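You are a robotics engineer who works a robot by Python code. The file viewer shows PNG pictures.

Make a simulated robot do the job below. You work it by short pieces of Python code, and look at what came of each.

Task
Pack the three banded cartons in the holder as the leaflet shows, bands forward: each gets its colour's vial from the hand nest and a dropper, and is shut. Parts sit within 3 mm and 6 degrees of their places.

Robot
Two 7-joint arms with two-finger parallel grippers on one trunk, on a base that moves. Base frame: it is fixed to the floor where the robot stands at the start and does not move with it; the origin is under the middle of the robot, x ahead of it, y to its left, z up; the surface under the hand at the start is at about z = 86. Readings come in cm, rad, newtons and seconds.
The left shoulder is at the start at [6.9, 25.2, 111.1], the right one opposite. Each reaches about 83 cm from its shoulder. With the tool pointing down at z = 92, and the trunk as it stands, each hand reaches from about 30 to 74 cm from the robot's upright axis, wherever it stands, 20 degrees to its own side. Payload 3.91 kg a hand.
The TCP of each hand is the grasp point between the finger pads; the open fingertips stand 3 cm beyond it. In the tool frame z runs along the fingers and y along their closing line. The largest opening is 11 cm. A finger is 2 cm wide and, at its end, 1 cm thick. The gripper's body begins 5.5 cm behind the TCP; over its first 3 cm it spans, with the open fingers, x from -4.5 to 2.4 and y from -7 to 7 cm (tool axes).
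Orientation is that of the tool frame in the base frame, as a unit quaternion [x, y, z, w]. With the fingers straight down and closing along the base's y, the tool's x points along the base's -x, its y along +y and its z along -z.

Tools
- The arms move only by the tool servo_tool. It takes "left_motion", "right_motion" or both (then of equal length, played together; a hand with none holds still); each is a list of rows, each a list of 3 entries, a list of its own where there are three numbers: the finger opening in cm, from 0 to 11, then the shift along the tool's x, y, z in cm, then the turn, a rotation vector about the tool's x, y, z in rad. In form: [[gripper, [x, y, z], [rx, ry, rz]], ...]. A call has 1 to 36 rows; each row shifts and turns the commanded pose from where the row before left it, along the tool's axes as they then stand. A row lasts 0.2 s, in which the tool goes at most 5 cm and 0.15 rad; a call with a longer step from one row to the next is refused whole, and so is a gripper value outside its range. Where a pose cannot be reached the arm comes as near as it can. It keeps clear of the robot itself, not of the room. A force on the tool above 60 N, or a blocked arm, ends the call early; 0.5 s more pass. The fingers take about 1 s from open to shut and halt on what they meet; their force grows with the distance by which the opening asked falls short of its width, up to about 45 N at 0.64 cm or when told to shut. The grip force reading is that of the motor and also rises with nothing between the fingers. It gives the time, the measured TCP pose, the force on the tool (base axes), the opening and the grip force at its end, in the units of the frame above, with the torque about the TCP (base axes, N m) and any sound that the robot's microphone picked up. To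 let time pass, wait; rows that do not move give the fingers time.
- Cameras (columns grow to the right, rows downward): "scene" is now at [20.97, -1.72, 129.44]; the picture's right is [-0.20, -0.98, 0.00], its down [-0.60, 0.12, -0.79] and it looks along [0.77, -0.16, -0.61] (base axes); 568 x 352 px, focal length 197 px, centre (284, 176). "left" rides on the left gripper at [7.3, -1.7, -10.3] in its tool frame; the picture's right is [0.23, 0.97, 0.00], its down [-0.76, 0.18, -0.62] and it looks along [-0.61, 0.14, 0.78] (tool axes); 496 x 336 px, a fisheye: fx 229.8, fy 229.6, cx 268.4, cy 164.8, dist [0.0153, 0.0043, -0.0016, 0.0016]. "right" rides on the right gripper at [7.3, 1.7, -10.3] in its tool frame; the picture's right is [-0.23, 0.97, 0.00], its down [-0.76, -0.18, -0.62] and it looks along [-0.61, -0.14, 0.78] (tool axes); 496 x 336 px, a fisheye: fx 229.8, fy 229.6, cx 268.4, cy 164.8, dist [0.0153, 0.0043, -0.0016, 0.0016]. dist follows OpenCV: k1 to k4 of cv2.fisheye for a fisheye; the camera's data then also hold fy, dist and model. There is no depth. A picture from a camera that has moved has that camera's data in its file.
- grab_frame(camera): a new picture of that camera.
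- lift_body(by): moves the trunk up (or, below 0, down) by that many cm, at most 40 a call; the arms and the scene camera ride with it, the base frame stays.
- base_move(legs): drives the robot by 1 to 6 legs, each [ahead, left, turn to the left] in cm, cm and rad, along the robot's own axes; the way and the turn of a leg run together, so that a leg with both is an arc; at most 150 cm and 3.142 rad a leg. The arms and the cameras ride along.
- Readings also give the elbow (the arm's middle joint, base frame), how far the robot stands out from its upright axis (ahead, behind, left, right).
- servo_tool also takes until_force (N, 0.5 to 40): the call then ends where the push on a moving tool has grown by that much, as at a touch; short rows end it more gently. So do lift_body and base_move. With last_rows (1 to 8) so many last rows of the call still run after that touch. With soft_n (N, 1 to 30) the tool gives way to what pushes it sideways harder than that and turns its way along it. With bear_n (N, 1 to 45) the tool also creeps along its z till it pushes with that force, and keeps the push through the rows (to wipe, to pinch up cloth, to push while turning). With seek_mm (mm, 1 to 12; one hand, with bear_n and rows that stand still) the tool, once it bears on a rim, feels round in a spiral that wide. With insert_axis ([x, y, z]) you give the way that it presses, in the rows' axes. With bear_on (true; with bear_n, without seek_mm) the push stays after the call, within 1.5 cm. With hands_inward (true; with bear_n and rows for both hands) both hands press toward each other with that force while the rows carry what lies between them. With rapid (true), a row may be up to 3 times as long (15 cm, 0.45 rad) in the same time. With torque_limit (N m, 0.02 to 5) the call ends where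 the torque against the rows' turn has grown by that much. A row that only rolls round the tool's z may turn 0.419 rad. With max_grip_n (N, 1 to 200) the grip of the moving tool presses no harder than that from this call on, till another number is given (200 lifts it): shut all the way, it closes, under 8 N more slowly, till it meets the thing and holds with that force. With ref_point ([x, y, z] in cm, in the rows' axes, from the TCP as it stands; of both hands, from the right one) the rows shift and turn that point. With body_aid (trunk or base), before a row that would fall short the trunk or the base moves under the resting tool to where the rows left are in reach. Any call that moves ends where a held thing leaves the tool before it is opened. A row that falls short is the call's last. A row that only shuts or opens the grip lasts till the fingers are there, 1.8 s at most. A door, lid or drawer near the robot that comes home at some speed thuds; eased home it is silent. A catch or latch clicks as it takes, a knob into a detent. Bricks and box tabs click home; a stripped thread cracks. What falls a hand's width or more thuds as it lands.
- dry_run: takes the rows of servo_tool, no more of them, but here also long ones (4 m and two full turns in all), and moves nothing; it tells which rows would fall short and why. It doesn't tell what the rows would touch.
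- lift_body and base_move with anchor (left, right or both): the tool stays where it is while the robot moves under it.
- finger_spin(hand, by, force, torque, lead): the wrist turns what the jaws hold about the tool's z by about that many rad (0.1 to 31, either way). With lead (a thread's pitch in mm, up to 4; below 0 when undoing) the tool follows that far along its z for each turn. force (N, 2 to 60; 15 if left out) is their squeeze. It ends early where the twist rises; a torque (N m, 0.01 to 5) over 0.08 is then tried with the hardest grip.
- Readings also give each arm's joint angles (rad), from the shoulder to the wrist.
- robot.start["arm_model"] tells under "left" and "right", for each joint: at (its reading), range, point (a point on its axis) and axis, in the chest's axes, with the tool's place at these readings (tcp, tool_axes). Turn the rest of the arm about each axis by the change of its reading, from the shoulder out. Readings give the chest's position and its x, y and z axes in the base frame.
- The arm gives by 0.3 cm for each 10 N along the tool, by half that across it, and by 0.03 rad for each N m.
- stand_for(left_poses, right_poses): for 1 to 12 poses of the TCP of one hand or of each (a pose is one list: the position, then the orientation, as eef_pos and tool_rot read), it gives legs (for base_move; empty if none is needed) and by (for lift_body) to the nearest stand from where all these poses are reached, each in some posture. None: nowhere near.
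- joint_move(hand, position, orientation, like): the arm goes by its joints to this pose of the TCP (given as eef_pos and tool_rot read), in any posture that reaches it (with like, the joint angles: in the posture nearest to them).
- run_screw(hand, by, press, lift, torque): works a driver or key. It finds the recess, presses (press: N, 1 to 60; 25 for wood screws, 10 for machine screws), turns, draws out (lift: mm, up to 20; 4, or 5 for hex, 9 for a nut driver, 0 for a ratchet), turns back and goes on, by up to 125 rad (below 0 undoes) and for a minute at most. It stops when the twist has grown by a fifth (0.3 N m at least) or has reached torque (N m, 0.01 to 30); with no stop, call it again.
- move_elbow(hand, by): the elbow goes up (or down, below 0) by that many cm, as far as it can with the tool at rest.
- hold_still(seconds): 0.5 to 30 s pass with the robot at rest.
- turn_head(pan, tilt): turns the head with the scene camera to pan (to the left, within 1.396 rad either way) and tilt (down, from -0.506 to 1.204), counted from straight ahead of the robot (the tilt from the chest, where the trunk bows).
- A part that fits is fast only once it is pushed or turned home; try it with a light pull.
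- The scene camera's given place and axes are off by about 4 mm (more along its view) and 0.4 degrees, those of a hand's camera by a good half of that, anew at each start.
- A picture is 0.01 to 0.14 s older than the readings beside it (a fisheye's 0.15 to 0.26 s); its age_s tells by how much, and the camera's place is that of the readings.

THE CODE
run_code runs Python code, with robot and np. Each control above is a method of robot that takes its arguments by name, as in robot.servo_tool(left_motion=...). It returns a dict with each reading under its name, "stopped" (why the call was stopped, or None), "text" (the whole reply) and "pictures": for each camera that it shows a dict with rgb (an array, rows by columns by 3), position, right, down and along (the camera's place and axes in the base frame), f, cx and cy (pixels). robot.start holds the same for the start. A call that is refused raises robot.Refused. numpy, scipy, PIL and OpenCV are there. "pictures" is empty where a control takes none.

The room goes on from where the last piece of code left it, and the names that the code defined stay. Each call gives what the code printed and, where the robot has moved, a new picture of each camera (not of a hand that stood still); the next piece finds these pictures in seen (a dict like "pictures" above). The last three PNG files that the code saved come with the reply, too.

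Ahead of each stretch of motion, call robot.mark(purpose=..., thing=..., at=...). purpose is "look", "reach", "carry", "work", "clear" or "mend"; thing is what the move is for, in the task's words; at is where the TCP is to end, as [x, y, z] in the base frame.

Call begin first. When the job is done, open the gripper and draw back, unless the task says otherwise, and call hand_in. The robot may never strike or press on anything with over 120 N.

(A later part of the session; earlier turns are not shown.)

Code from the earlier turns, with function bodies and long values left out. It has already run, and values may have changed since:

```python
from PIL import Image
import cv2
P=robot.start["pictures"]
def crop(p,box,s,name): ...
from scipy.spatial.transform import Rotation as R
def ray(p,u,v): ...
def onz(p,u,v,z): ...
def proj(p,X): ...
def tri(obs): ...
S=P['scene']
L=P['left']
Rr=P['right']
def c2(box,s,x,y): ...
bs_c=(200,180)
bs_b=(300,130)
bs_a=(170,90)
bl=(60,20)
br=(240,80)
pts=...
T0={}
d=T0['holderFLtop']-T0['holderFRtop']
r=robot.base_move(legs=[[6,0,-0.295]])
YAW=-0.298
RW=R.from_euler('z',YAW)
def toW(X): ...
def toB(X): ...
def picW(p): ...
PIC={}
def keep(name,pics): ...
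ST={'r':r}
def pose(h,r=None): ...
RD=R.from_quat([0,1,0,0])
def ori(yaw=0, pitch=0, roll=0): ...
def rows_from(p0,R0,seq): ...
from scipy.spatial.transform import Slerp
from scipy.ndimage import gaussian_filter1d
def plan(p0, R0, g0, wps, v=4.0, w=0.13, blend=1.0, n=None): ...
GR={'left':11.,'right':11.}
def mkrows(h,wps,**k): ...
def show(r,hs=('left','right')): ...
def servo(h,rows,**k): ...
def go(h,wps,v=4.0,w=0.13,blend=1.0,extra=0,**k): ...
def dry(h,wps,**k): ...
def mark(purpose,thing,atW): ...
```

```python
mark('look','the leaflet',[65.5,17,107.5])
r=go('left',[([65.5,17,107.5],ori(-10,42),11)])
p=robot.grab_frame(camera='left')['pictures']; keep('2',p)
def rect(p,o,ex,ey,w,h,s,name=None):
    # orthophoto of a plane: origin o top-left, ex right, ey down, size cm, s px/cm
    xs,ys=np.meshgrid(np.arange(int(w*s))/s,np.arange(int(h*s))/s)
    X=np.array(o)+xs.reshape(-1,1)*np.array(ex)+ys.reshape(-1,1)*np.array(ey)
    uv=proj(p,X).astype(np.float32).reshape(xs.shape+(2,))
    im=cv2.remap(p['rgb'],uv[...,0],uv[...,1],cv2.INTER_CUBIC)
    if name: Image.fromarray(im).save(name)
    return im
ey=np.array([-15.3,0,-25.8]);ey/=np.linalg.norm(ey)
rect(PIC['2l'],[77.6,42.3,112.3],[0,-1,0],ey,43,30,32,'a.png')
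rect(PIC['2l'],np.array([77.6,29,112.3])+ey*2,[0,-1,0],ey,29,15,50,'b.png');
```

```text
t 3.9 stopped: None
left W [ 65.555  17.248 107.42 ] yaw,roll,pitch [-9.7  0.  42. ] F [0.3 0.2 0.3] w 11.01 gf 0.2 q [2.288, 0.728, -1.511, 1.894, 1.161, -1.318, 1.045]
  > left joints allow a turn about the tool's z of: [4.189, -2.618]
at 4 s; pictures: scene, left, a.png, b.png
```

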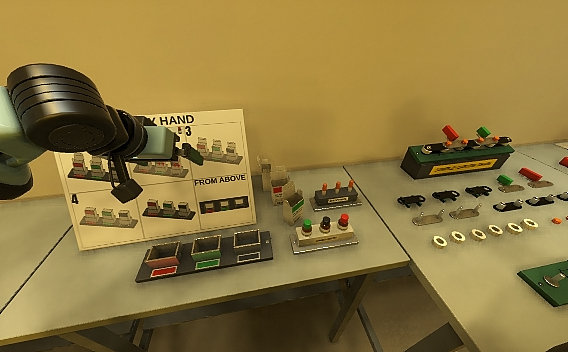

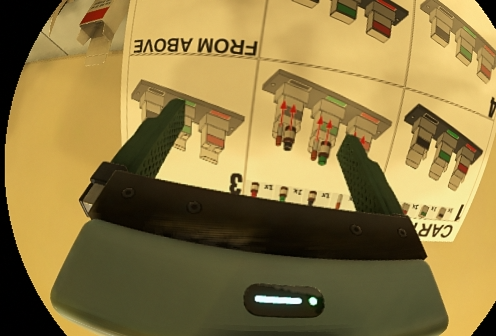

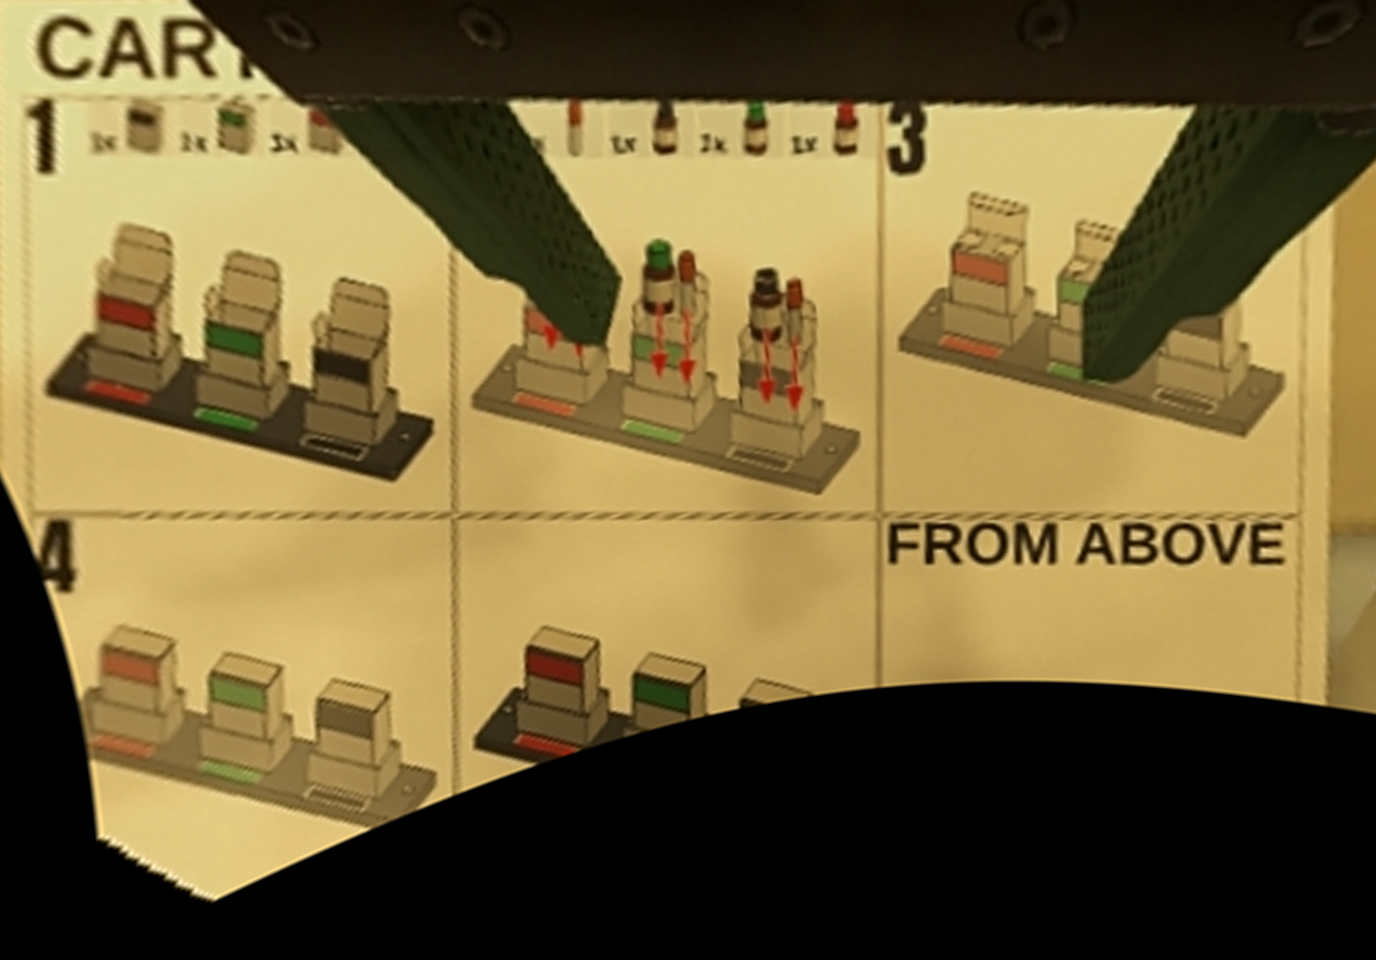

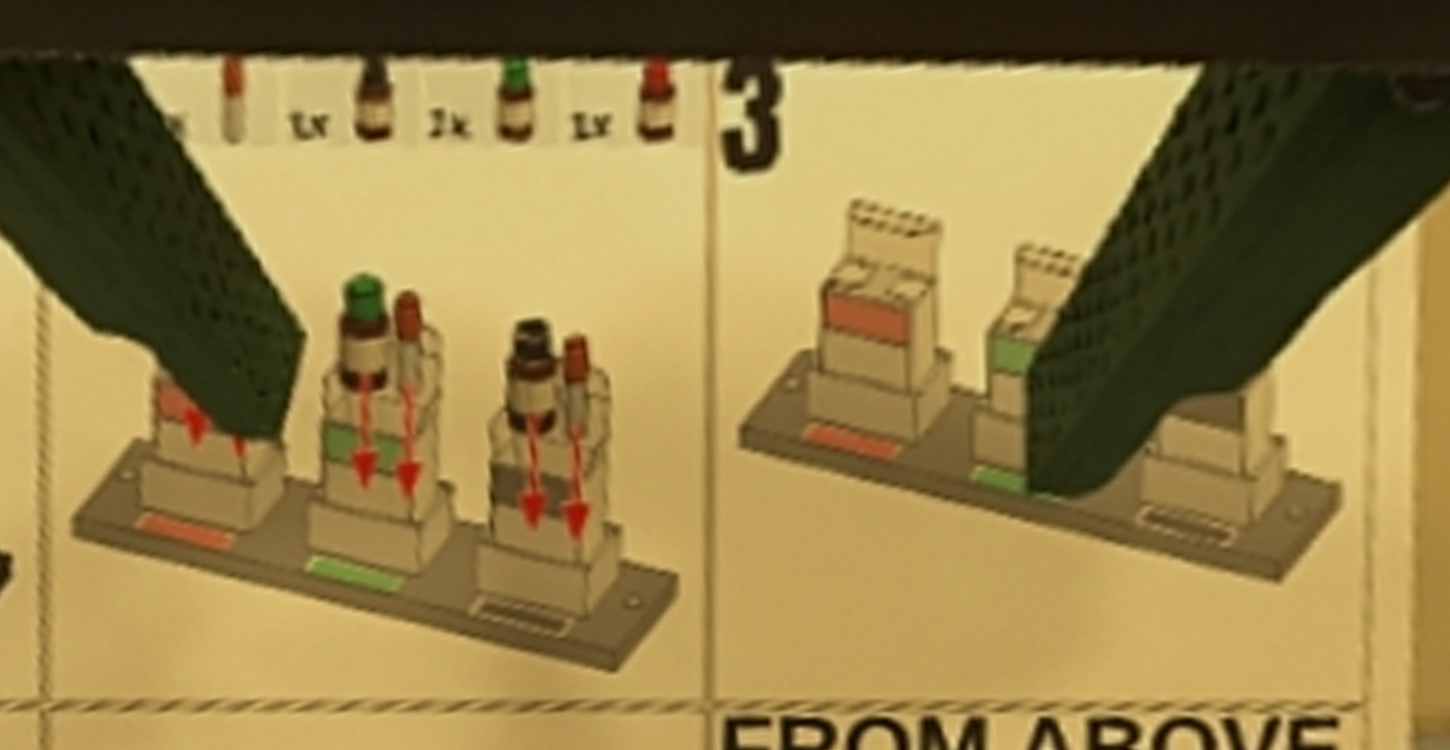

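```python
def mk2(wl,wr,**k):
    a=mkrows('left',wl,**k);b=mkrows('right',wr,**k);n=max(len(a),len(b))
    return mkrows('left',wl,n=n,**k),mkrows('right',wr,n=n,**k)
def go2(wl,wr,v=4.0,w=0.13,blend=1.0,extra=0,**k):
    a,b=mk2(wl,wr,v=v,w=w,blend=blend)
    a+=[[a[-1][0],[0,0,0],[0,0,0]]]*extra;b+=[[b[-1][0],[0,0,0],[0,0,0]]]*extra
    r=robot.servo_tool(left_motion=a,right_motion=b,**k);ST['r']=r;GR['left']=a[-1][0];GR['right']=b[-1][0];show(r);return r
wl=[([53,36,103],ori(-90,35),11)]
wr=[([61,-11.5,106],ori(31,0),9)]
a,b=mk2(wl,wr)
print(len(a),robot.dry_run(left_motion=a,right_motion=b)['text'])
S1=PIC['1s'];L1=PIC['1l']
bl=(140,40);bs=(240,140)
for k,o in {'redFL':[(S1,*c2(bs,8,265,380)),(L1,*c2(bl,5,484,527))],'redFLb':[(S1,*c2(bs,8,268,527)),(L1,*c2(bl,5,493,440))],
 'blackTR':[(S1,*c2(bs,8,243,197)),(L1,*c2(bl,5,430,722))],'blackNearBL':[(S1,*c2(bs,8,188,412)),(L1,*c2(bl,5,516,572))],
 'gFL':[(S1,*c2(bs,8,414,543)),(L1,*c2(bl,5,424,332))],'gFLb':[(S1,*c2(bs,8,412,690)),(L1,*c2(bl,5,450,260))],'gFR':[(S1,*c2(bs,8,511,470)),(L1,*c2(bl,5,320,376))]}.items(): print(k,*tri(o))
print('wall',onz(S1,*c2(bs,8,600,255),86),onz(S1,*c2(bs,8,100,292),86))
```

```text
13 right hand would fall short: row 11, 12, 13 (row 11: joint 2 at its end (1 is at the shoulder); short by 0.5 cm and 0.0 rad; another posture of the arm reaches the last pose; with body_aid the robot looks for a place from which the rows are in reach)
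redFL [67.152 -5.233 94.226] [array([-0.5, -0.1]), array([-0.6, -0.3])]
redFLb [67.912 -5.41  86.19 ] [array([0.4, 0. ]), array([0.4, 0.2])]
blackTR [78.172 -6.025 94.233] [array([-0.3, -0.1]), array([-0.3, -0.2])]
blackNearBL [75.129 -3.133 85.965] [array([0.2, 0. ]), array([0.3, 0.1])]
gFL [59.911 -8.818 93.069] [array([-0.5, -0. ]), array([-0.6, -0.3])]
gFLb [59.685 -8.889 86.089] [array([-0.4, -0. ]), array([-0.4, -0.2])]
gFR [ 62.52  -12.601  93.028] [array([-0.8, -0. ]), array([-0.9, -0.4])]
wall [ 82.24  -22.968  86.   ] [83.86  -0.043 86.   ]
at 4 s; pictures: scene
```

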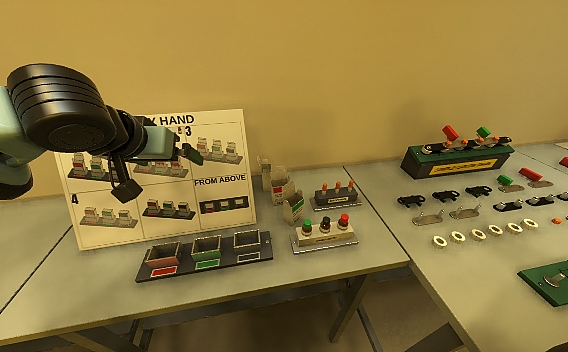

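```python
from scipy.optimize import least_squares
AM=robot.start['arm_model']
def chest(r=None):
    r=r or ST['r']
    A=np.array(r['chest axes']).T
    return toW(np.array(r['chest position'])), RW.inv()*R.from_matrix(A)
def fk(h,q,ch=None,allp=False):
    m=AM[h];cp,cR=ch or chest()
    Rm=np.eye(3);t=np.zeros(3);pts=[]
    for i in range(7):
        a=np.array(m['axis'][i]);p=np.array(m['point'][i])
        pts.append(Rm@p+t)
        Ri=cv2.Rodrigues(a/np.linalg.norm(a)*(q[i]-m['at'][i]))[0]
        t=Rm@(p-Ri@p)+t;Rm=Rm@Ri
    C=cR.as_matrix()
    p=C@(Rm@np.array(m['tcp'])+t)+cp;Rt=R.from_matrix(C@Rm@np.array(m['tool_axes']).T)
    if allp: return p,Rt,np.array(pts)@C.T+cp
    return p,Rt
def ik(h,p,Rt,q0,ch=None,wm=0.0):
    rg=np.array(AM[h]['range']);mid=rg.mean(1);hw=(rg[:,1]-rg[:,0])/2;ch=ch or chest()
    def f(q):
        pp,RR=fk(h,q,ch)
        return np.r_[pp-p,30*(RR*Rt.inv()).as_rotvec(),0.02*(q-q0),wm*((q-mid)/hw)**5]
    s=least_squares(f,np.clip(q0,rg[:,0]+1e-3,rg[:,1]-1e-3),bounds=(rg[:,0],rg[:,1]),max_nfev=60)
    return s.x,np.linalg.norm(s.fun[:6]),np.min(np.minimum(s.x-rg[:,0],rg[:,1]-s.x))
for h in ('left','right'): print(fk(h,ST['r'][h+'_joint angles'])[0],pose(h)[0])
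cp,cR=chest();print(cp)
rng=np.random.default_rng(0)
rg=np.array(AM['right']['range'])
sol=[]
for i in range(14):
    q0=rng.uniform(rg[:,0],rg[:,1])
    q,e,m=ik('right',np.array([62,-10,96.]),ori(31),q0,wm=0.3)
    if e<0.2: print(q,round(e,2),round(m,2),fk('right',q,allp=True)[2][3])
```

```text
[ 65.439  17.213 107.473] [ 65.555  17.248 107.42 ]
[ 36.065 -38.626 120.577] [ 36.154 -38.659 120.49 ]
[ 10.96    1.033 111.96 ]
[ 2.246  0.428 -1.7    1.482 -1.413  1.527 -2.637] 0.0 0.36 [ 44.045 -35.085 115.88 ]
[ 2.249  0.428 -1.705  1.482 -1.41   1.523 -2.638] 0.0 0.36 [ 44.034 -35.075 115.97 ]
[ 2.271  0.425 -1.736  1.482  1.754 -1.503  0.501] 0.0 0.5 [ 43.963 -34.995 116.554]
[ 2.249  0.428 -1.705  1.482 -1.41   1.523 -2.638] 0.0 0.36 [ 44.033 -35.074 115.976]
[ 2.268  0.426 -1.732  1.482  1.751 -1.506  0.501] 0.0 0.5 [ 43.973 -35.006 116.478]
at 4 s; pictures: none, as the robot has not moved
```

```python
poses={'g':([62,-10,94],ori(31)),'gUp':([61,-11,106],ori(31)),'r':([69,-7.5,94],ori(-8)),'rUp':([68,-7.5,104],ori(-8)),'k':([77.5,-4.5,94],ori(85)),'kUp':([76,-6,104],ori(85)),
'pR':([55.5,20.6,95],ori(0)),'pRUp':([55.5,20.6,106],ori(0)),'pR45':([55,20.6,96],ori(0,45)),'pK':([55.5,2.6,95],ori(0)),'pK45':([55,2.6,96],ori(0,45)),'v':([54.4,-20,94],ori(0)),'d':([66.3,-28,94],ori(0))}
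for db in ([0,0,0],[7,0,0],[7,6,0],[7,6,6],[10,6,0]):
  ch=(cp+np.array(db),cR)
  for nm,q0 in (('A',np.array([2.25,0.43,-1.7,1.48,-1.41,1.52,-2.64])),('B',np.array([2.27,0.43,-1.73,1.48,1.75,-1.5,0.5]))):
    out=[]
    for k,(p,Rt) in poses.items():
        q,e,m=ik('right',np.array(p,float),Rt,q0,ch,wm=0.2)
        out.append(f"{k}:{m:.2f}"+(f"(!{e:.1f})" if e>0.3 else ''))
    print(db,nm,' '.join(out))
```

```text
[0, 0, 0] A g:0.37 gUp:0.33 r:0.51 rUp:0.40 k:0.00(!18.5) kUp:0.00(!19.6) pR:0.00(!0.8) pRUp:0.00(!1.6) pR45:0.06 pK:0.55 pK45:0.50 v:0.51 d:0.49
[0, 0, 0] B g:0.53 gUp:0.39 r:0.50 rUp:0.39 k:0.15(!2.8) kUp:0.15(!2.1) pR:0.00(!0.8) pRUp:0.00(!1.6) pR45:0.06 pK:0.54 pK45:0.48 v:0.51 d:0.49
[7, 0, 0] A g:0.53 gUp:0.38 r:0.54 rUp:0.43 k:0.00(!14.7) kUp:0.00(!15.4) pR:0.05 pRUp:0.03 pR45:0.02 pK:0.57 pK45:0.31 v:0.33 d:0.49
[7, 0, 0] B g:0.54 gUp:0.39 r:0.53 rUp:0.42 k:0.47 kUp:0.38 pR:0.05 pRUp:0.03 pR45:0.02 pK:0.56 pK45:0.31 v:0.33 d:0.49
[7, 6, 0] A g:0.48 gUp:0.34 r:0.53 rUp:0.42 k:0.00(!15.3) kUp:0.00(!16.6) pR:0.25 pRUp:0.24 pR45:0.17 pK:0.56 pK45:0.16 v:0.32 d:0.47
[7, 6, 0] B g:0.52 gUp:0.36 r:0.53 rUp:0.41 k:0.49 kUp:0.39 pR:0.25 pRUp:0.24 pR45:0.17 pK:0.56 pK45:0.16 v:0.32 d:0.47
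[7, 6, 6] A g:0.49 gUp:0.43 r:0.59 rUp:0.49 k:0.00(!14.1) kUp:0.00(!15.6) pR:0.25 pRUp:0.25 pR45:0.15 pK:0.58 pK45:0.19 v:0.33 d:0.53
[7, 6, 6] B g:0.58 gUp:0.45 r:0.58 rUp:0.48 k:0.55 kUp:0.46 pR:0.25 pRUp:0.25 pR45:0.17 pK:0.58 pK45:0.19 v:0.33 d:0.56
[10, 6, 0] A g:0.52 gUp:0.35 r:0.54 rUp:0.42 k:0.00(!13.8) kUp:0.00(!14.8) pR:0.25 pRUp:0.25 pR45:0.13 pK:0.48 pK45:0.08 v:0.21 d:0.46
[10, 6, 0] B g:0.52 gUp:0.36 r:0.53 rUp:0.41 k:0.51 kUp:0.40 pR:0.26 pRUp:0.25 pR45:0.14 pK:0.48 pK45:0.08 v:0.21 d:0.46
at 4 s; pictures: none, as the robot has not moved
```

```python
mark('clear','the leaflet',[46,29,104])
r=go('left',[([46,29,104],ori(-90,35),11)])
mark('reach','the cartons (step nearer)',[43,-31.7,120.5])
r=robot.base_move(legs=[[7,7,0]]);ST['r']=r;show(r);print(r['robot x, y, heading'])
keep('3',r['pictures'])
tgt=np.array([61,-11,108.]);Rt=ori(31,0)
q,e,m=ik('right',tgt,Rt,np.array([2.27,0.43,-1.73,1.48,1.75,-1.5,0.5]),wm=0.2);print(q,e,m,fk('right',q,allp=True)[2][3])
q0=np.array(r['right_joint angles'])
for s in np.linspace(0,1,9):
    p,Rt_=fk('right',q0+(q-q0)*s);print(p,Rt_.apply([0,0,1]))
```

```text
t 7.0 stopped: None
left W [ 45.938  28.734 104.18 ] yaw,roll,pitch [-90.4  -0.   35.1] F [-1.   0.3 -0.6] w 11.01 gf 0.0 q [2.086, 1.353, -1.299, 2.105, 2.157, -1.381, -0.803]
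  > left joints allow a turn about the tool's z of: [2.269, -3.84]
t 8.6 stopped: None
left W [ 52.744  35.731 104.03 ] yaw,roll,pitch [-90.4  -0.   35.1] F [1.6 0.4 0.5] w 11.01 gf 0.0 q [2.086, 1.353, -1.3, 2.103, 2.155, -1.379, -0.803]
right W [ 43.092 -31.684 120.51 ] yaw,roll,pitch [ 0.3  0.1 -0. ] F [0.  1.3 0. ] w 10.99 gf 0.0 q [0.705, 2.0, 0.49, 2.007, -0.84, 1.946, -2.492]
[14.42, 4.22, -0.288]
[ 2.533  0.717 -1.682  1.797  1.947 -1.678  0.546] 0.0008013505241938821 0.3287348067181919 [ 44.394 -36.64  122.615]
[ 43.071 -31.685 120.452] [-0.001 -0.    -1.   ]
[ 45.979 -25.385 122.139] [ 0.141  0.669 -0.73 ]
[ 50.013 -23.339 129.692] [ 0.252  0.963 -0.101]
[ 56.489 -26.471 135.867] [0.404 0.805 0.435]
[ 65.706 -28.756 135.505] [0.655 0.519 0.55 ]
[ 73.929 -24.74  128.903] [0.873 0.424 0.242]
[ 75.838 -16.289 119.392] [ 0.828  0.479 -0.29 ]
[ 70.232 -10.379 111.005] [ 0.476  0.386 -0.79 ]
[ 61.    -11.    107.999] [ 0.  0. -1.]
at 9 s; pictures: scene, right, left
```

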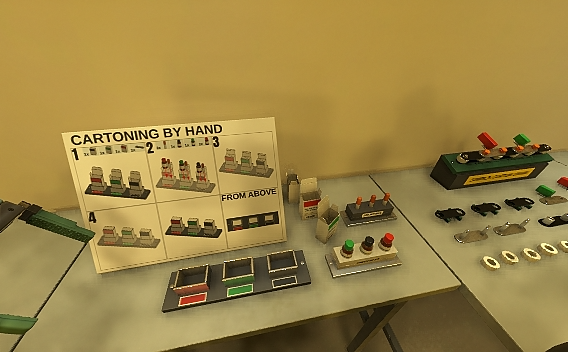

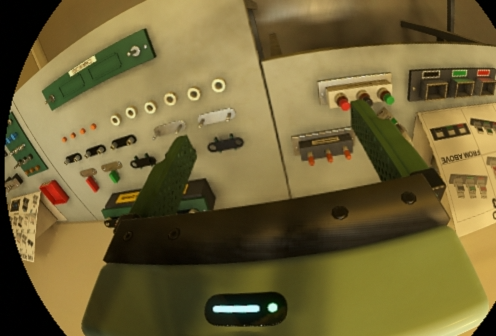

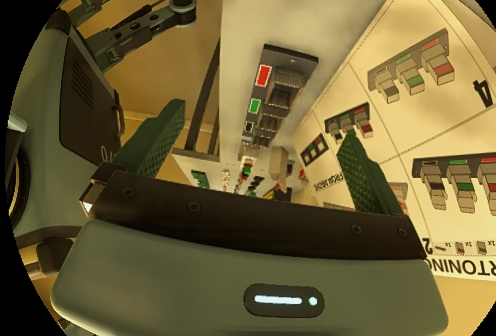

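```python
tgt=np.array([56,-14,109.]);Rt=ori(28,0)
q,e,m=ik('right',tgt,Rt,np.array([2.4,0.7,-1.5,1.9,1.9,-1.6,0.5]),wm=0.2);print(q,e,m,fk('right',q,allp=True)[2][3])
mx=max(fk('right',q0+(q-q0)*s)[0][0] for s in np.linspace(0,1,21));print(mx)
if mx<75:
    mark('reach','the green carton',tgt)
    r=robot.joint_move(hand='right',position=[float(a) for a in toB(tgt)],orientation=[float(a) for a in (RW*Rt).as_quat()],like=[float(a) for a in q]);ST['r']=r;show(r)
```

```text
[ 2.564  0.864 -1.63   1.984  1.988 -1.726  0.661] 0.0010055557775481463 0.2807690366912323 [ 41.174 -40.403 122.049]
71.56795563311891
t 14.7 stopped: None
left W [ 52.724  35.693 104.08 ] yaw,roll,pitch [-90.3  -0.1  35.1] F [-0.4  0.2  0.9] w 11.01 gf 0.2 q [2.066, 1.351, -1.279, 2.103, 2.152, -1.382, -0.799]
right W [ 56.094 -13.799 108.96 ] yaw,roll,pitch [28.2  0.1  0.1] F [-0.5 -0.1  0.6] w 10.99 gf 0.1 q [2.574, 0.86, -1.644, 1.984, 1.99, -1.716, 0.656]
at 15 s; pictures: scene, right
```

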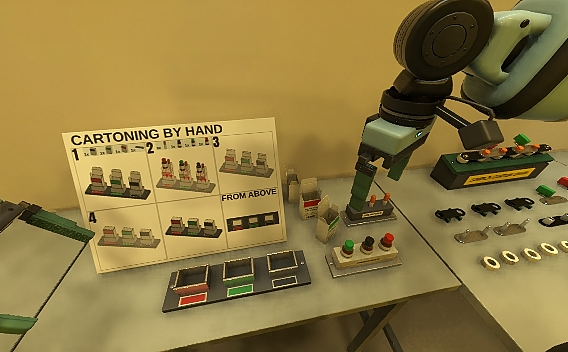

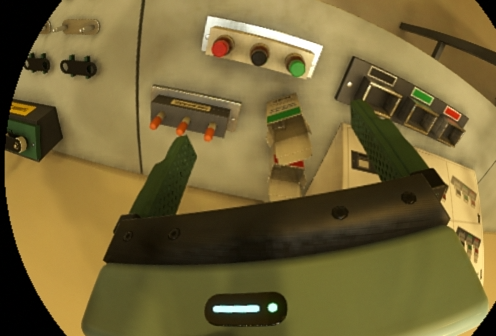

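```python
keep('4',seen)
r=go('right',[([62.3,-9.9,103],ori(33,0),9)],v=3)
def snap(name,cams=('right','scene')):
    for c in cams: keep(name,robot.grab_frame(camera=c)['pictures'])
snap('5',('right','scene','left'))
crop(PIC['5r'],(200,10,380,200),6,'a.png')
crop(PIC['4r'],(240,80,340,200),8,'b.png')
crop(PIC['5s'],(275,155,355,255),10,'c.png')
```

```text
t 16.4 stopped: None
right W [ 62.316 -10.182 102.96 ] yaw,roll,pitch [32.7 -0.2 -0. ] F [ 0.3  0.7 -0.4] w 9.04 gf 0.0 q [2.443, 0.695, -1.714, 1.805, 1.859, -1.599, 0.529]
  > right joints allow a turn about the tool's z of: [2.618, -3.491]
at 16 s; pictures: scene, right, a.png, b.png, c.png
```

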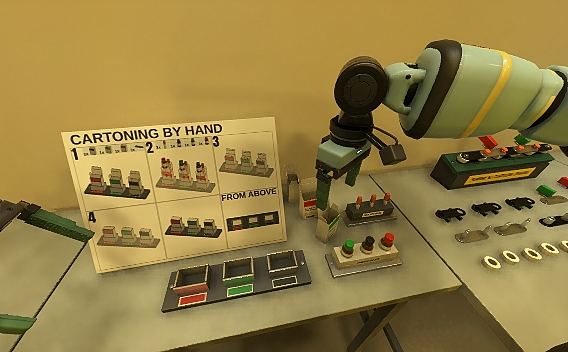

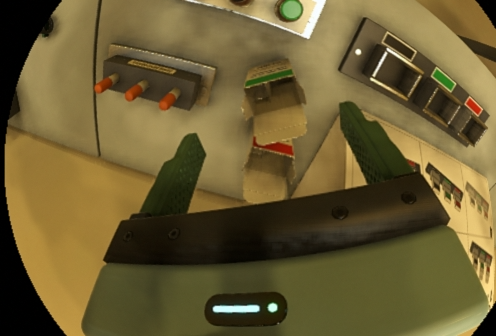

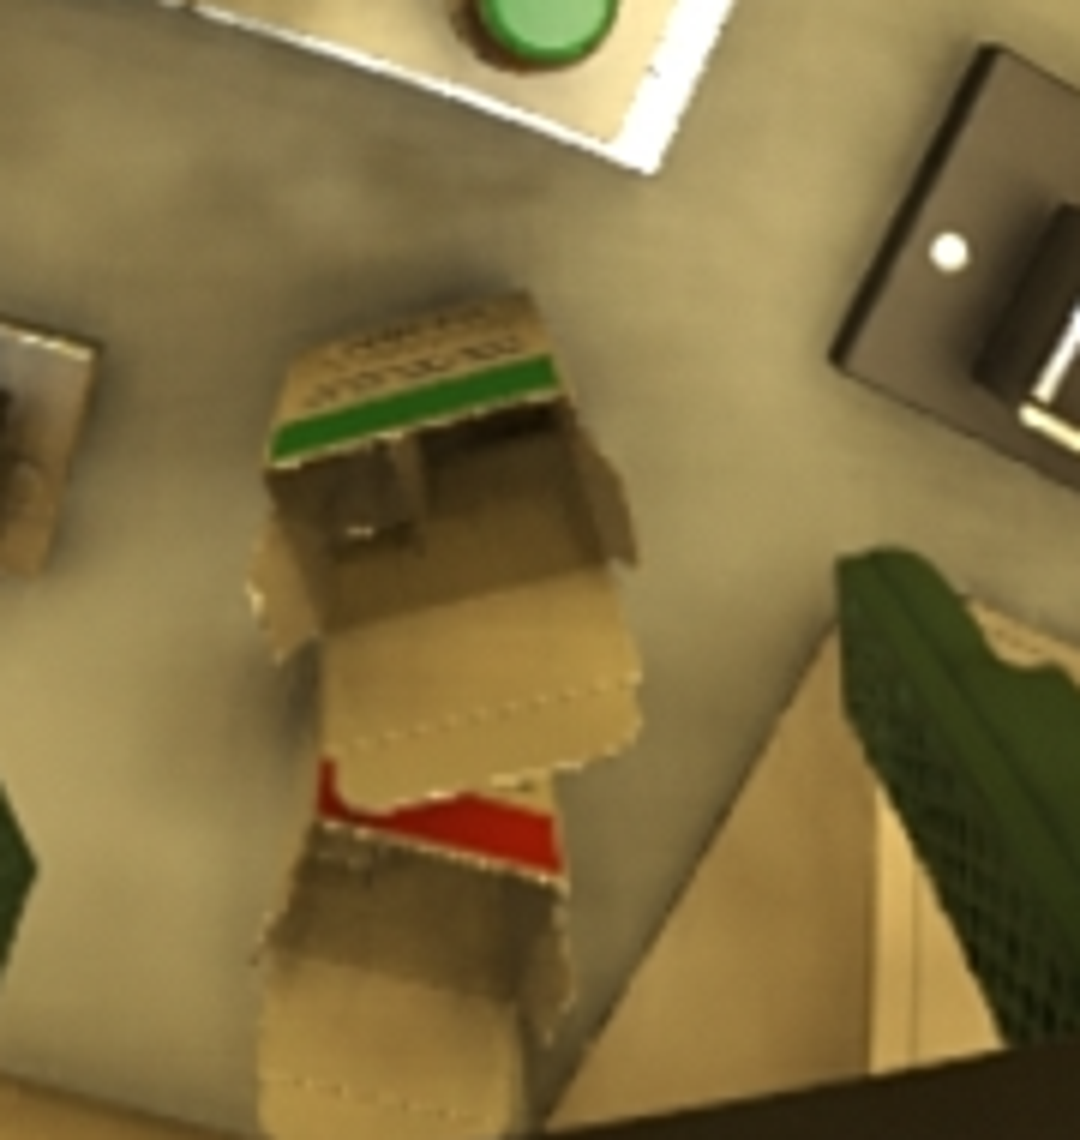

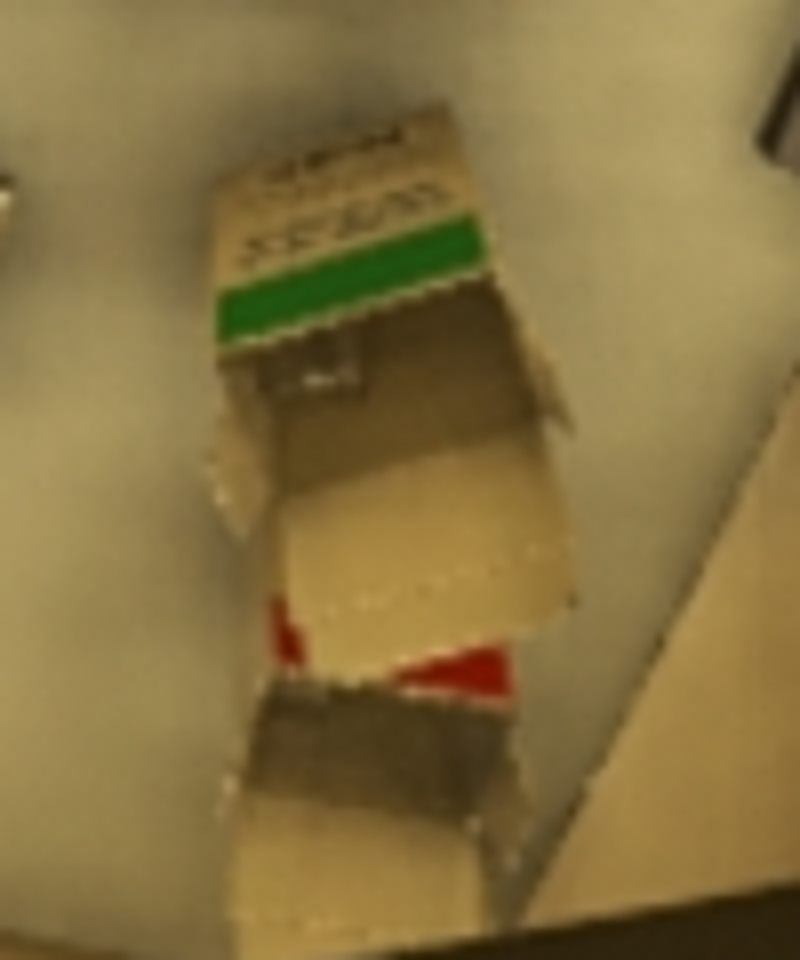

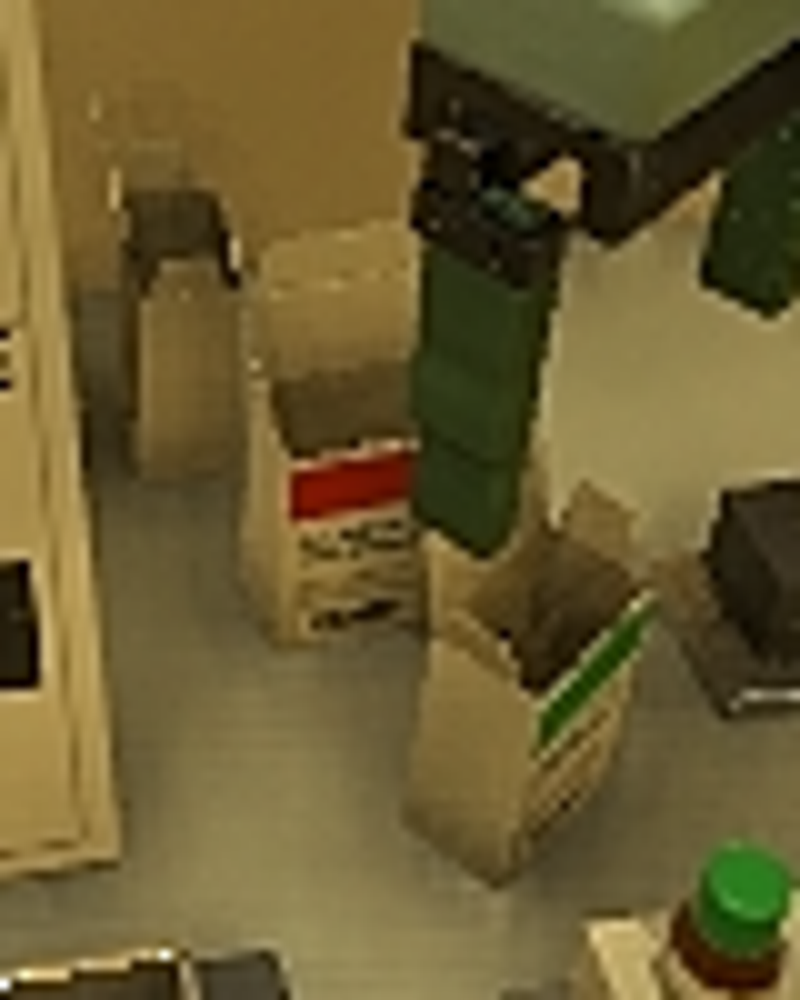

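```python
def boxpts(c,yaw,W,D,H,z0,lid=0,LL=3.,tk=0,TL=1.2):
    Rz=R.from_euler('z',yaw,degrees=True)
    d={}
    for a,x in (('F',-D/2),('B',D/2)):
        for b,z in (('T',H),('B',0)):
            for s,y in (('L',W/2),('R',-W/2)): d[a+b+s]=np.array([x,y,z])
    a=np.radians(lid);u=np.array([-np.sin(a),0,np.cos(a)])   # lid>0 leans forward
    a2=np.radians(lid+tk);u2=np.array([-np.sin(a2),0,np.cos(a2)])
    for s,sg in (('L',1),('R',-1)):
        d['C'+s]=d['BT'+s]+u*LL
        d['T'+s]=d['C'+s]+u2*TL-np.array([0,sg*0.35,0])
    return {k:Rz.apply(v)+np.array([c[0],c[1],z0]) for k,v in d.items()}
obs=[]
def add(name,box,s,d,lst=obs):
    for k,(x,y) in d.items(): lst.append((name,k,np.array(c2(box,s,x,y))))
add('5r',(200,10),6,dict(FTR=(270,467),FTL=(563,387),FBL=(527,292),FBR=(297,355),BTR=(322,632),BTL=(608,562),CR=(326,752),CL=(640,677),TR=(358,812),TL=(610,757)))
add('4r',(240,80),8,dict(FTR=(218,355),FTL=(490,270),FBL=(446,100),FBR=(212,180),BTR=(280,495),BTL=(540,420),CR=(295,620),CL=(578,540),TR=(328,682),TL=(550,622)))
add('5s',(275,155),10,dict(FTL=(530,700),FTR=(655,585),FBL=(500,885),BBL=(405,820)))
add('1l',(140,40),5,dict(FTL=(424,332),FBL=(450,260),FTR=(320,376),BBL=(478,320)))
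def res(x):
    m=boxpts(x[:2],*x[2:])
    return np.concatenate([(proj(PIC[n],m[k])[0]-uv)*(0.5 if n[-1]=='s' else 1) for n,k,uv in obs])
s=least_squares(res,[62.4,-9.9,33,4.5,3,7.3,86,0,3,0,1.2]);print(s.x)
for (n,k,uv),e in zip(obs,s.fun.reshape(-1,2)): print(n,k,e.round(1),end='; ')
GC=s.x.copy()
```

```text
[ 62.458  -9.713  34.958   4.621   2.956   7.218  85.834 -17.893   2.628 -10.875   1.184]
5r FTR [-1.  -0.5]; 5r FTL [-0.6  0.2]; 5r FBL [-0.3 -0.5]; 5r FBR [ 0.5 -1.3]; 5r BTR [-0.2 -0.6]; 5r BTL [-1.3 -0.1]; 5r CR [ 0.2 -0.7]; 5r CL [-1.6  0.2]; 5r TR [-0.  -0.1]; 5r TL [ 2.1 -0.8]; 4r FTR [-0.2  0.3]; 4r FTL [0.1 0.3]; 4r FBL [-0.2  1.3]; 4r FBR [0.8 0.3]; 4r BTR [-0.5  0.7]; 4r BTL [-0.3  0.5]; 4r CR [0.1 0.6]; 4r CL [-0.8  0.7]; 4r TR [0.2 0.4]; 4r TL [ 2.3 -0.5]; 5s FTL [-0.4  0.1]; 5s FTR [-1.2  0.3]; 5s FBL [-0.8  0. ]; 5s BBL [-0.8 -0.2]; 1l FTL [ 0.2 -0.1]; 1l FBL [0.6 0.6]; 1l FTR [-0.3 -0. ]; 1l BBL [0.9 0.3];
at 16 s; pictures: none, as the robot has not moved
```

```python
CMD={'right':(np.array([62.21,-10.10,103.04]),ori(32.8,0)),'left':pose('left')}
def mkrows(h,wps,**k):
    p0,R0=CMD[h]
    return rows_from(p0,R0,plan(p0,R0,GR[h],wps,**k))
def advance(h,rows,r):
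    p,Rt=CMD[h]
    for g,t,w in rows:
        p=p+Rt.apply(t);Rt=Rt*R.from_rotvec(w)
    GR[h]=rows[-1][0]
    if r['stopped']: CMD[h]=pose(h,r)
    else: CMD[h]=(p,Rt)
    print('   meas-cmd',h,pose(h,r)[0]-CMD[h][0])
def servo(h,rows,**k):
    r=robot.servo_tool(**{h+'_motion':rows},**k);ST['r']=r;show(r,(h,));advance(h,rows,r);return r
def go2(wl,wr,v=4.0,w=0.13,blend=1.0,extra=0,**k):
    a,b=mk2(wl,wr,v=v,w=w,blend=blend)
    a+=[[a[-1][0],[0,0,0],[0,0,0]]]*extra;b+=[[b[-1][0],[0,0,0],[0,0,0]]]*extra
    r=robot.servo_tool(left_motion=a,right_motion=b,**k);ST['r']=r;show(r);advance('left',a,r);advance('right',b,r);return r
def grip(h,g,n=1,**k): return servo(h,[[g,[0,0,0],[0,0,0]]]*n,**k)
mark('reach','the green carton',[62.46,-9.71,93.5])
r=go('right',[([62.46,-9.71,99.5],ori(35,0),7.4),([62.46,-9.71,93.5],ori(35,0),7.2)],v=2.2)
snap('6',('right',))
def overlay(name,box,s,segs,fn,pts=None,gain=1.0):
    p=PIC[name]
    im=np.clip(np.array(Image.fromarray(p['rgb']).crop(box).resize(((box[2]-box[0])*s,(box[3]-box[1])*s),Image.BICUBIC)).astype(float)*gain,0,255).astype(np.uint8)
    def px(X): return ((proj(p,X)+0.5-np.array(box[:2]))*s)
    for a,b in segs:
        uv=px(np.linspace(a,b,12))
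        cv2.polylines(im,[np.round(uv*16).astype(np.int32)],False,(0,255,255),1,cv2.LINE_AA,4)
    for X in (pts or []):
        u=px(X)[0];cv2.circle(im,(int(u[0]),int(u[1])),4,(255,0,255),1)
    Image.fromarray(im).save(fn)
def boxsegs(m):
    E=[('FTL','FTR'),('FTR','BTR'),('BTR','BTL'),('BTL','FTL'),('FBL','FBR'),('FBL','FTL'),('FBR','FTR'),('BTL','CL'),('BTR','CR'),('CL','CR'),('TL','TR')]
    return [(m[a],m[b]) for a,b in E]
overlay('6r',(180,50,380,230),5,boxsegs(boxpts(GC[:2],*GC[2:])),'a.png')
```

```text
t 18.0 stopped: None
right W [62.481 -9.765 93.52 ] yaw,roll,pitch [35.1 -0.1 -0.2] F [-1.6  0.4  0.2] w 7.29 gf 0.0 q [2.286, 0.693, -1.792, 1.847, 1.703, -1.45, 0.522]
  > right joints allow a turn about the tool's z of: [2.443, -3.491]
   meas-cmd right [ 0.021 -0.055  0.02 ]
at 18 s; pictures: scene, right, a.png
```

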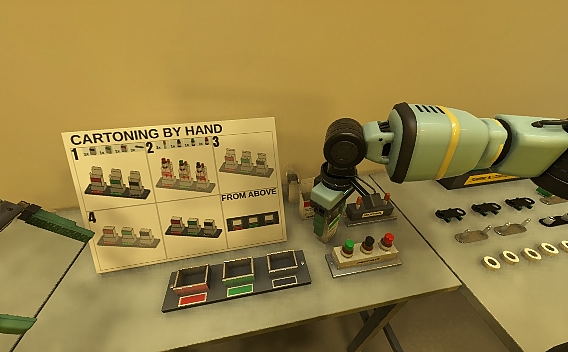

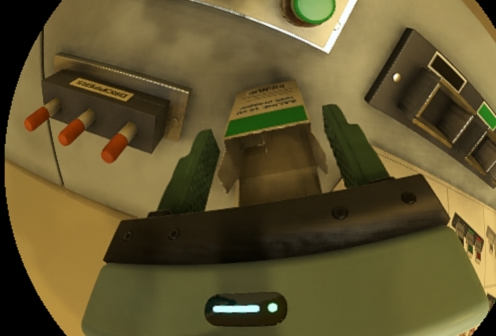

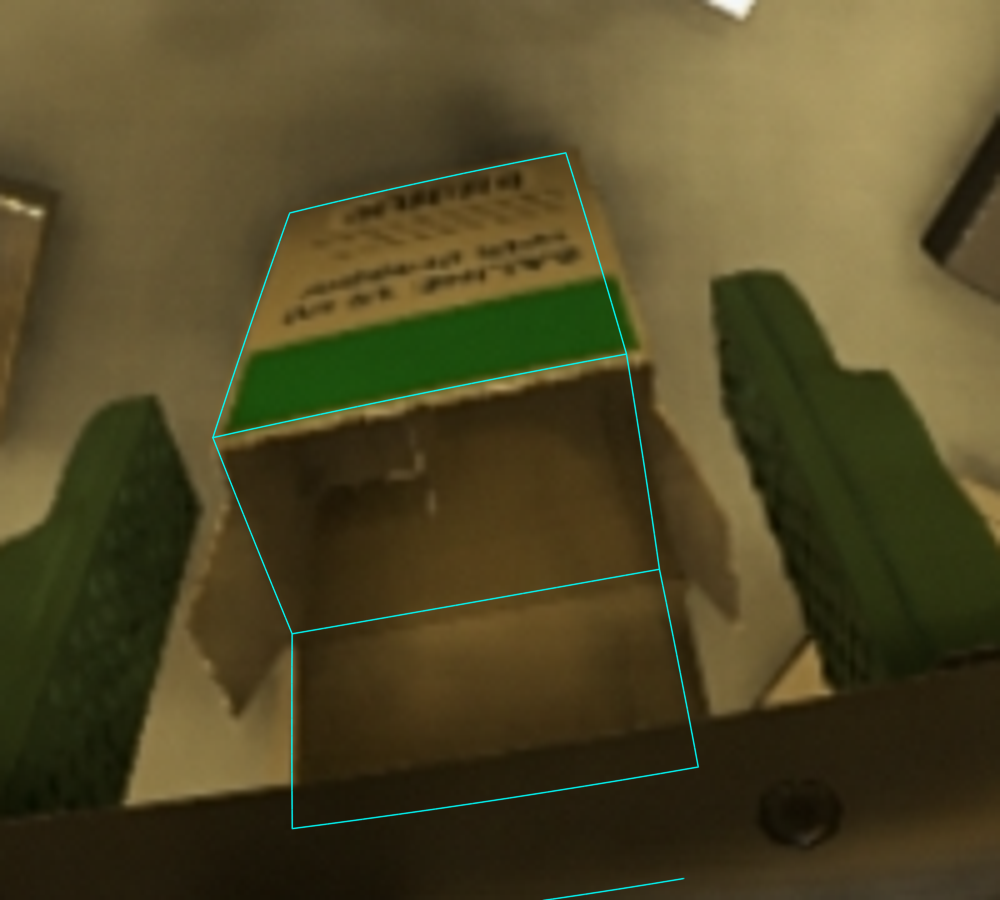

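```python
r=grip('right',0,max_grip_n=6)
snap('7',('right',))
crop(PIC['7r'],(180,50,380,230),5,'a.png')
crop(PIC['6r'],(350,10,496,170),7,'b.png')
crop(PIC['5r'],(330,10,496,160),7,'c.png')
```

```text
t 20.6 stopped: None
right W [62.491 -9.762 93.53 ] yaw,roll,pitch [35.1 -0.1 -0.2] F [-0.3 -0.2  0. ] w 4.74 gf 5.1 q [2.286, 0.693, -1.792, 1.847, 1.705, -1.45, 0.522]
  > right joints allow a turn about the tool's z of: [2.443, -3.491]
   meas-cmd right [ 0.031 -0.052  0.03 ]
at 21 s; pictures: scene, right, a.png, b.png, c.png
```

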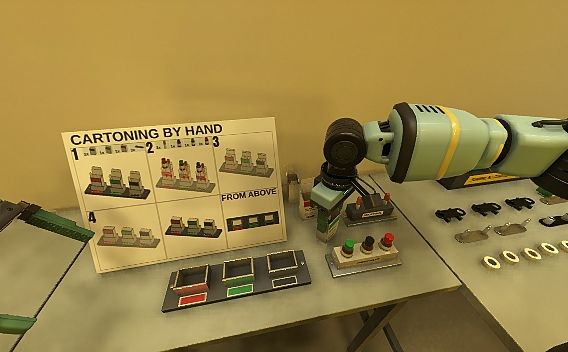

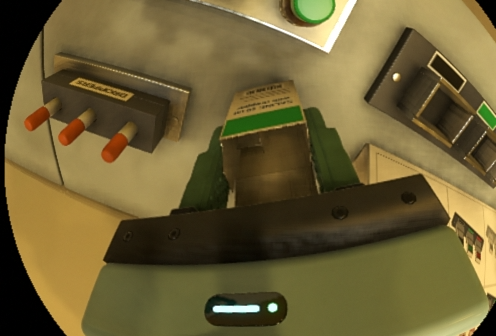

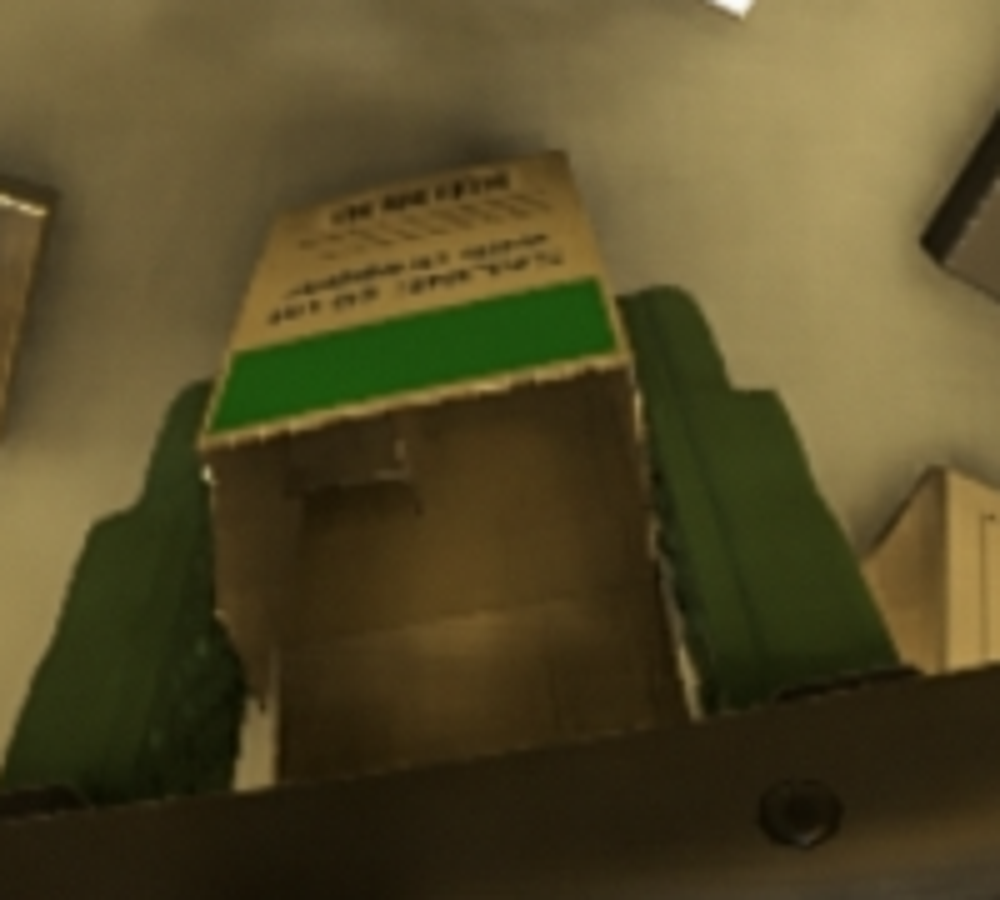

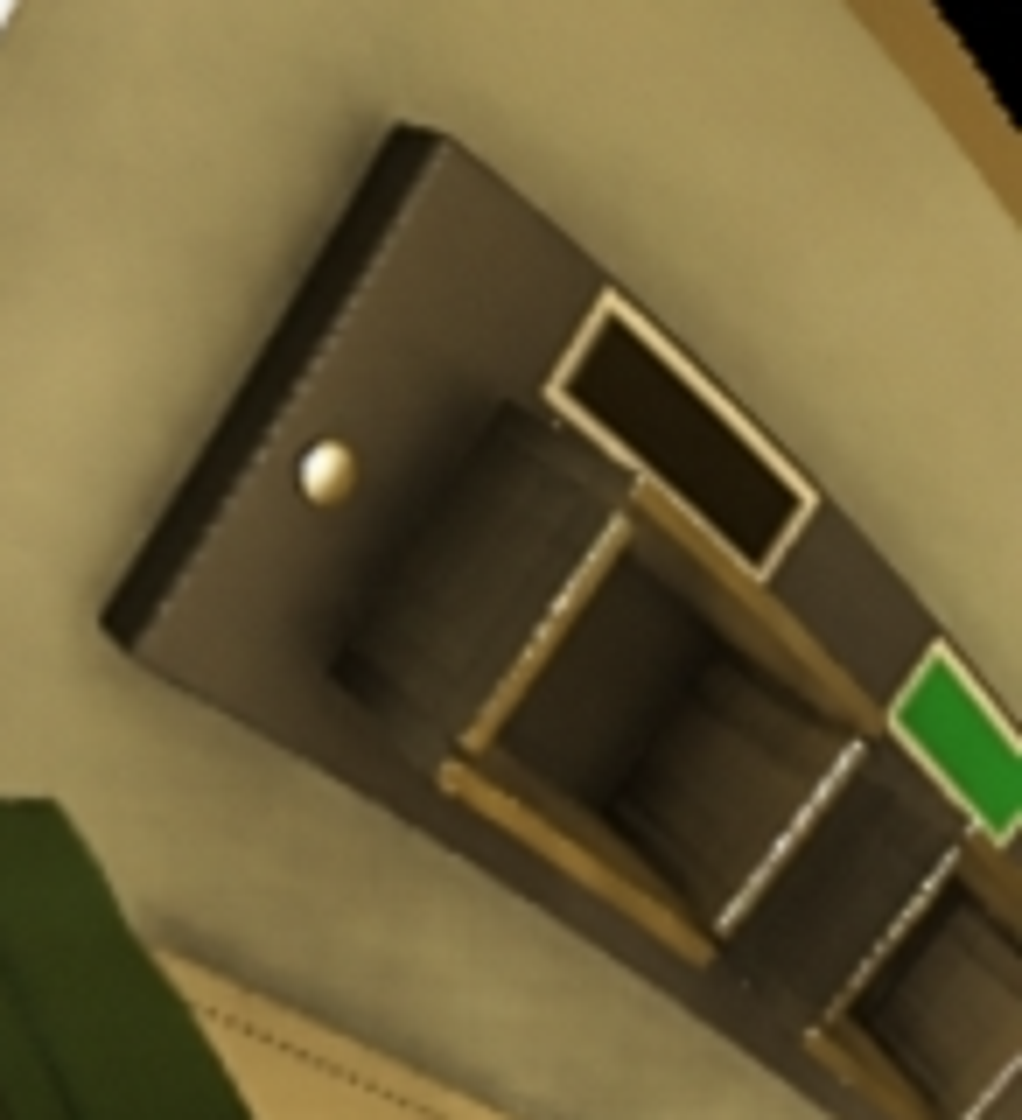

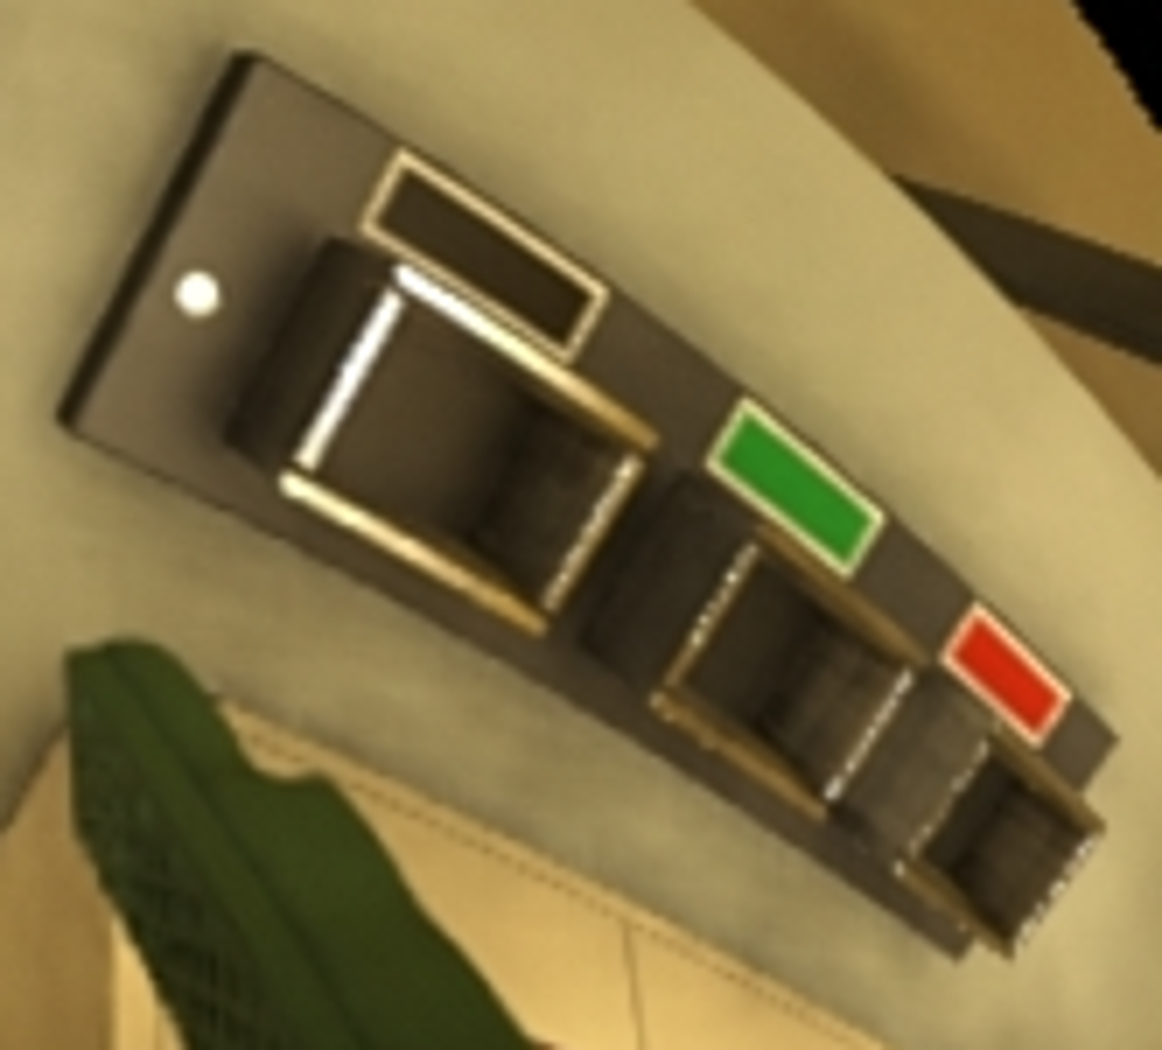

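```python
crop(PIC['4r'],(330,50,480,160),8,'a.png')
crop(PIC['5l'],(230,35,330,175),8,'b.png')
crop(PIC['5s'],(155,240,320,320),8,'c.png')
```

```text
at 21 s; pictures: a.png, b.png, c.png
```

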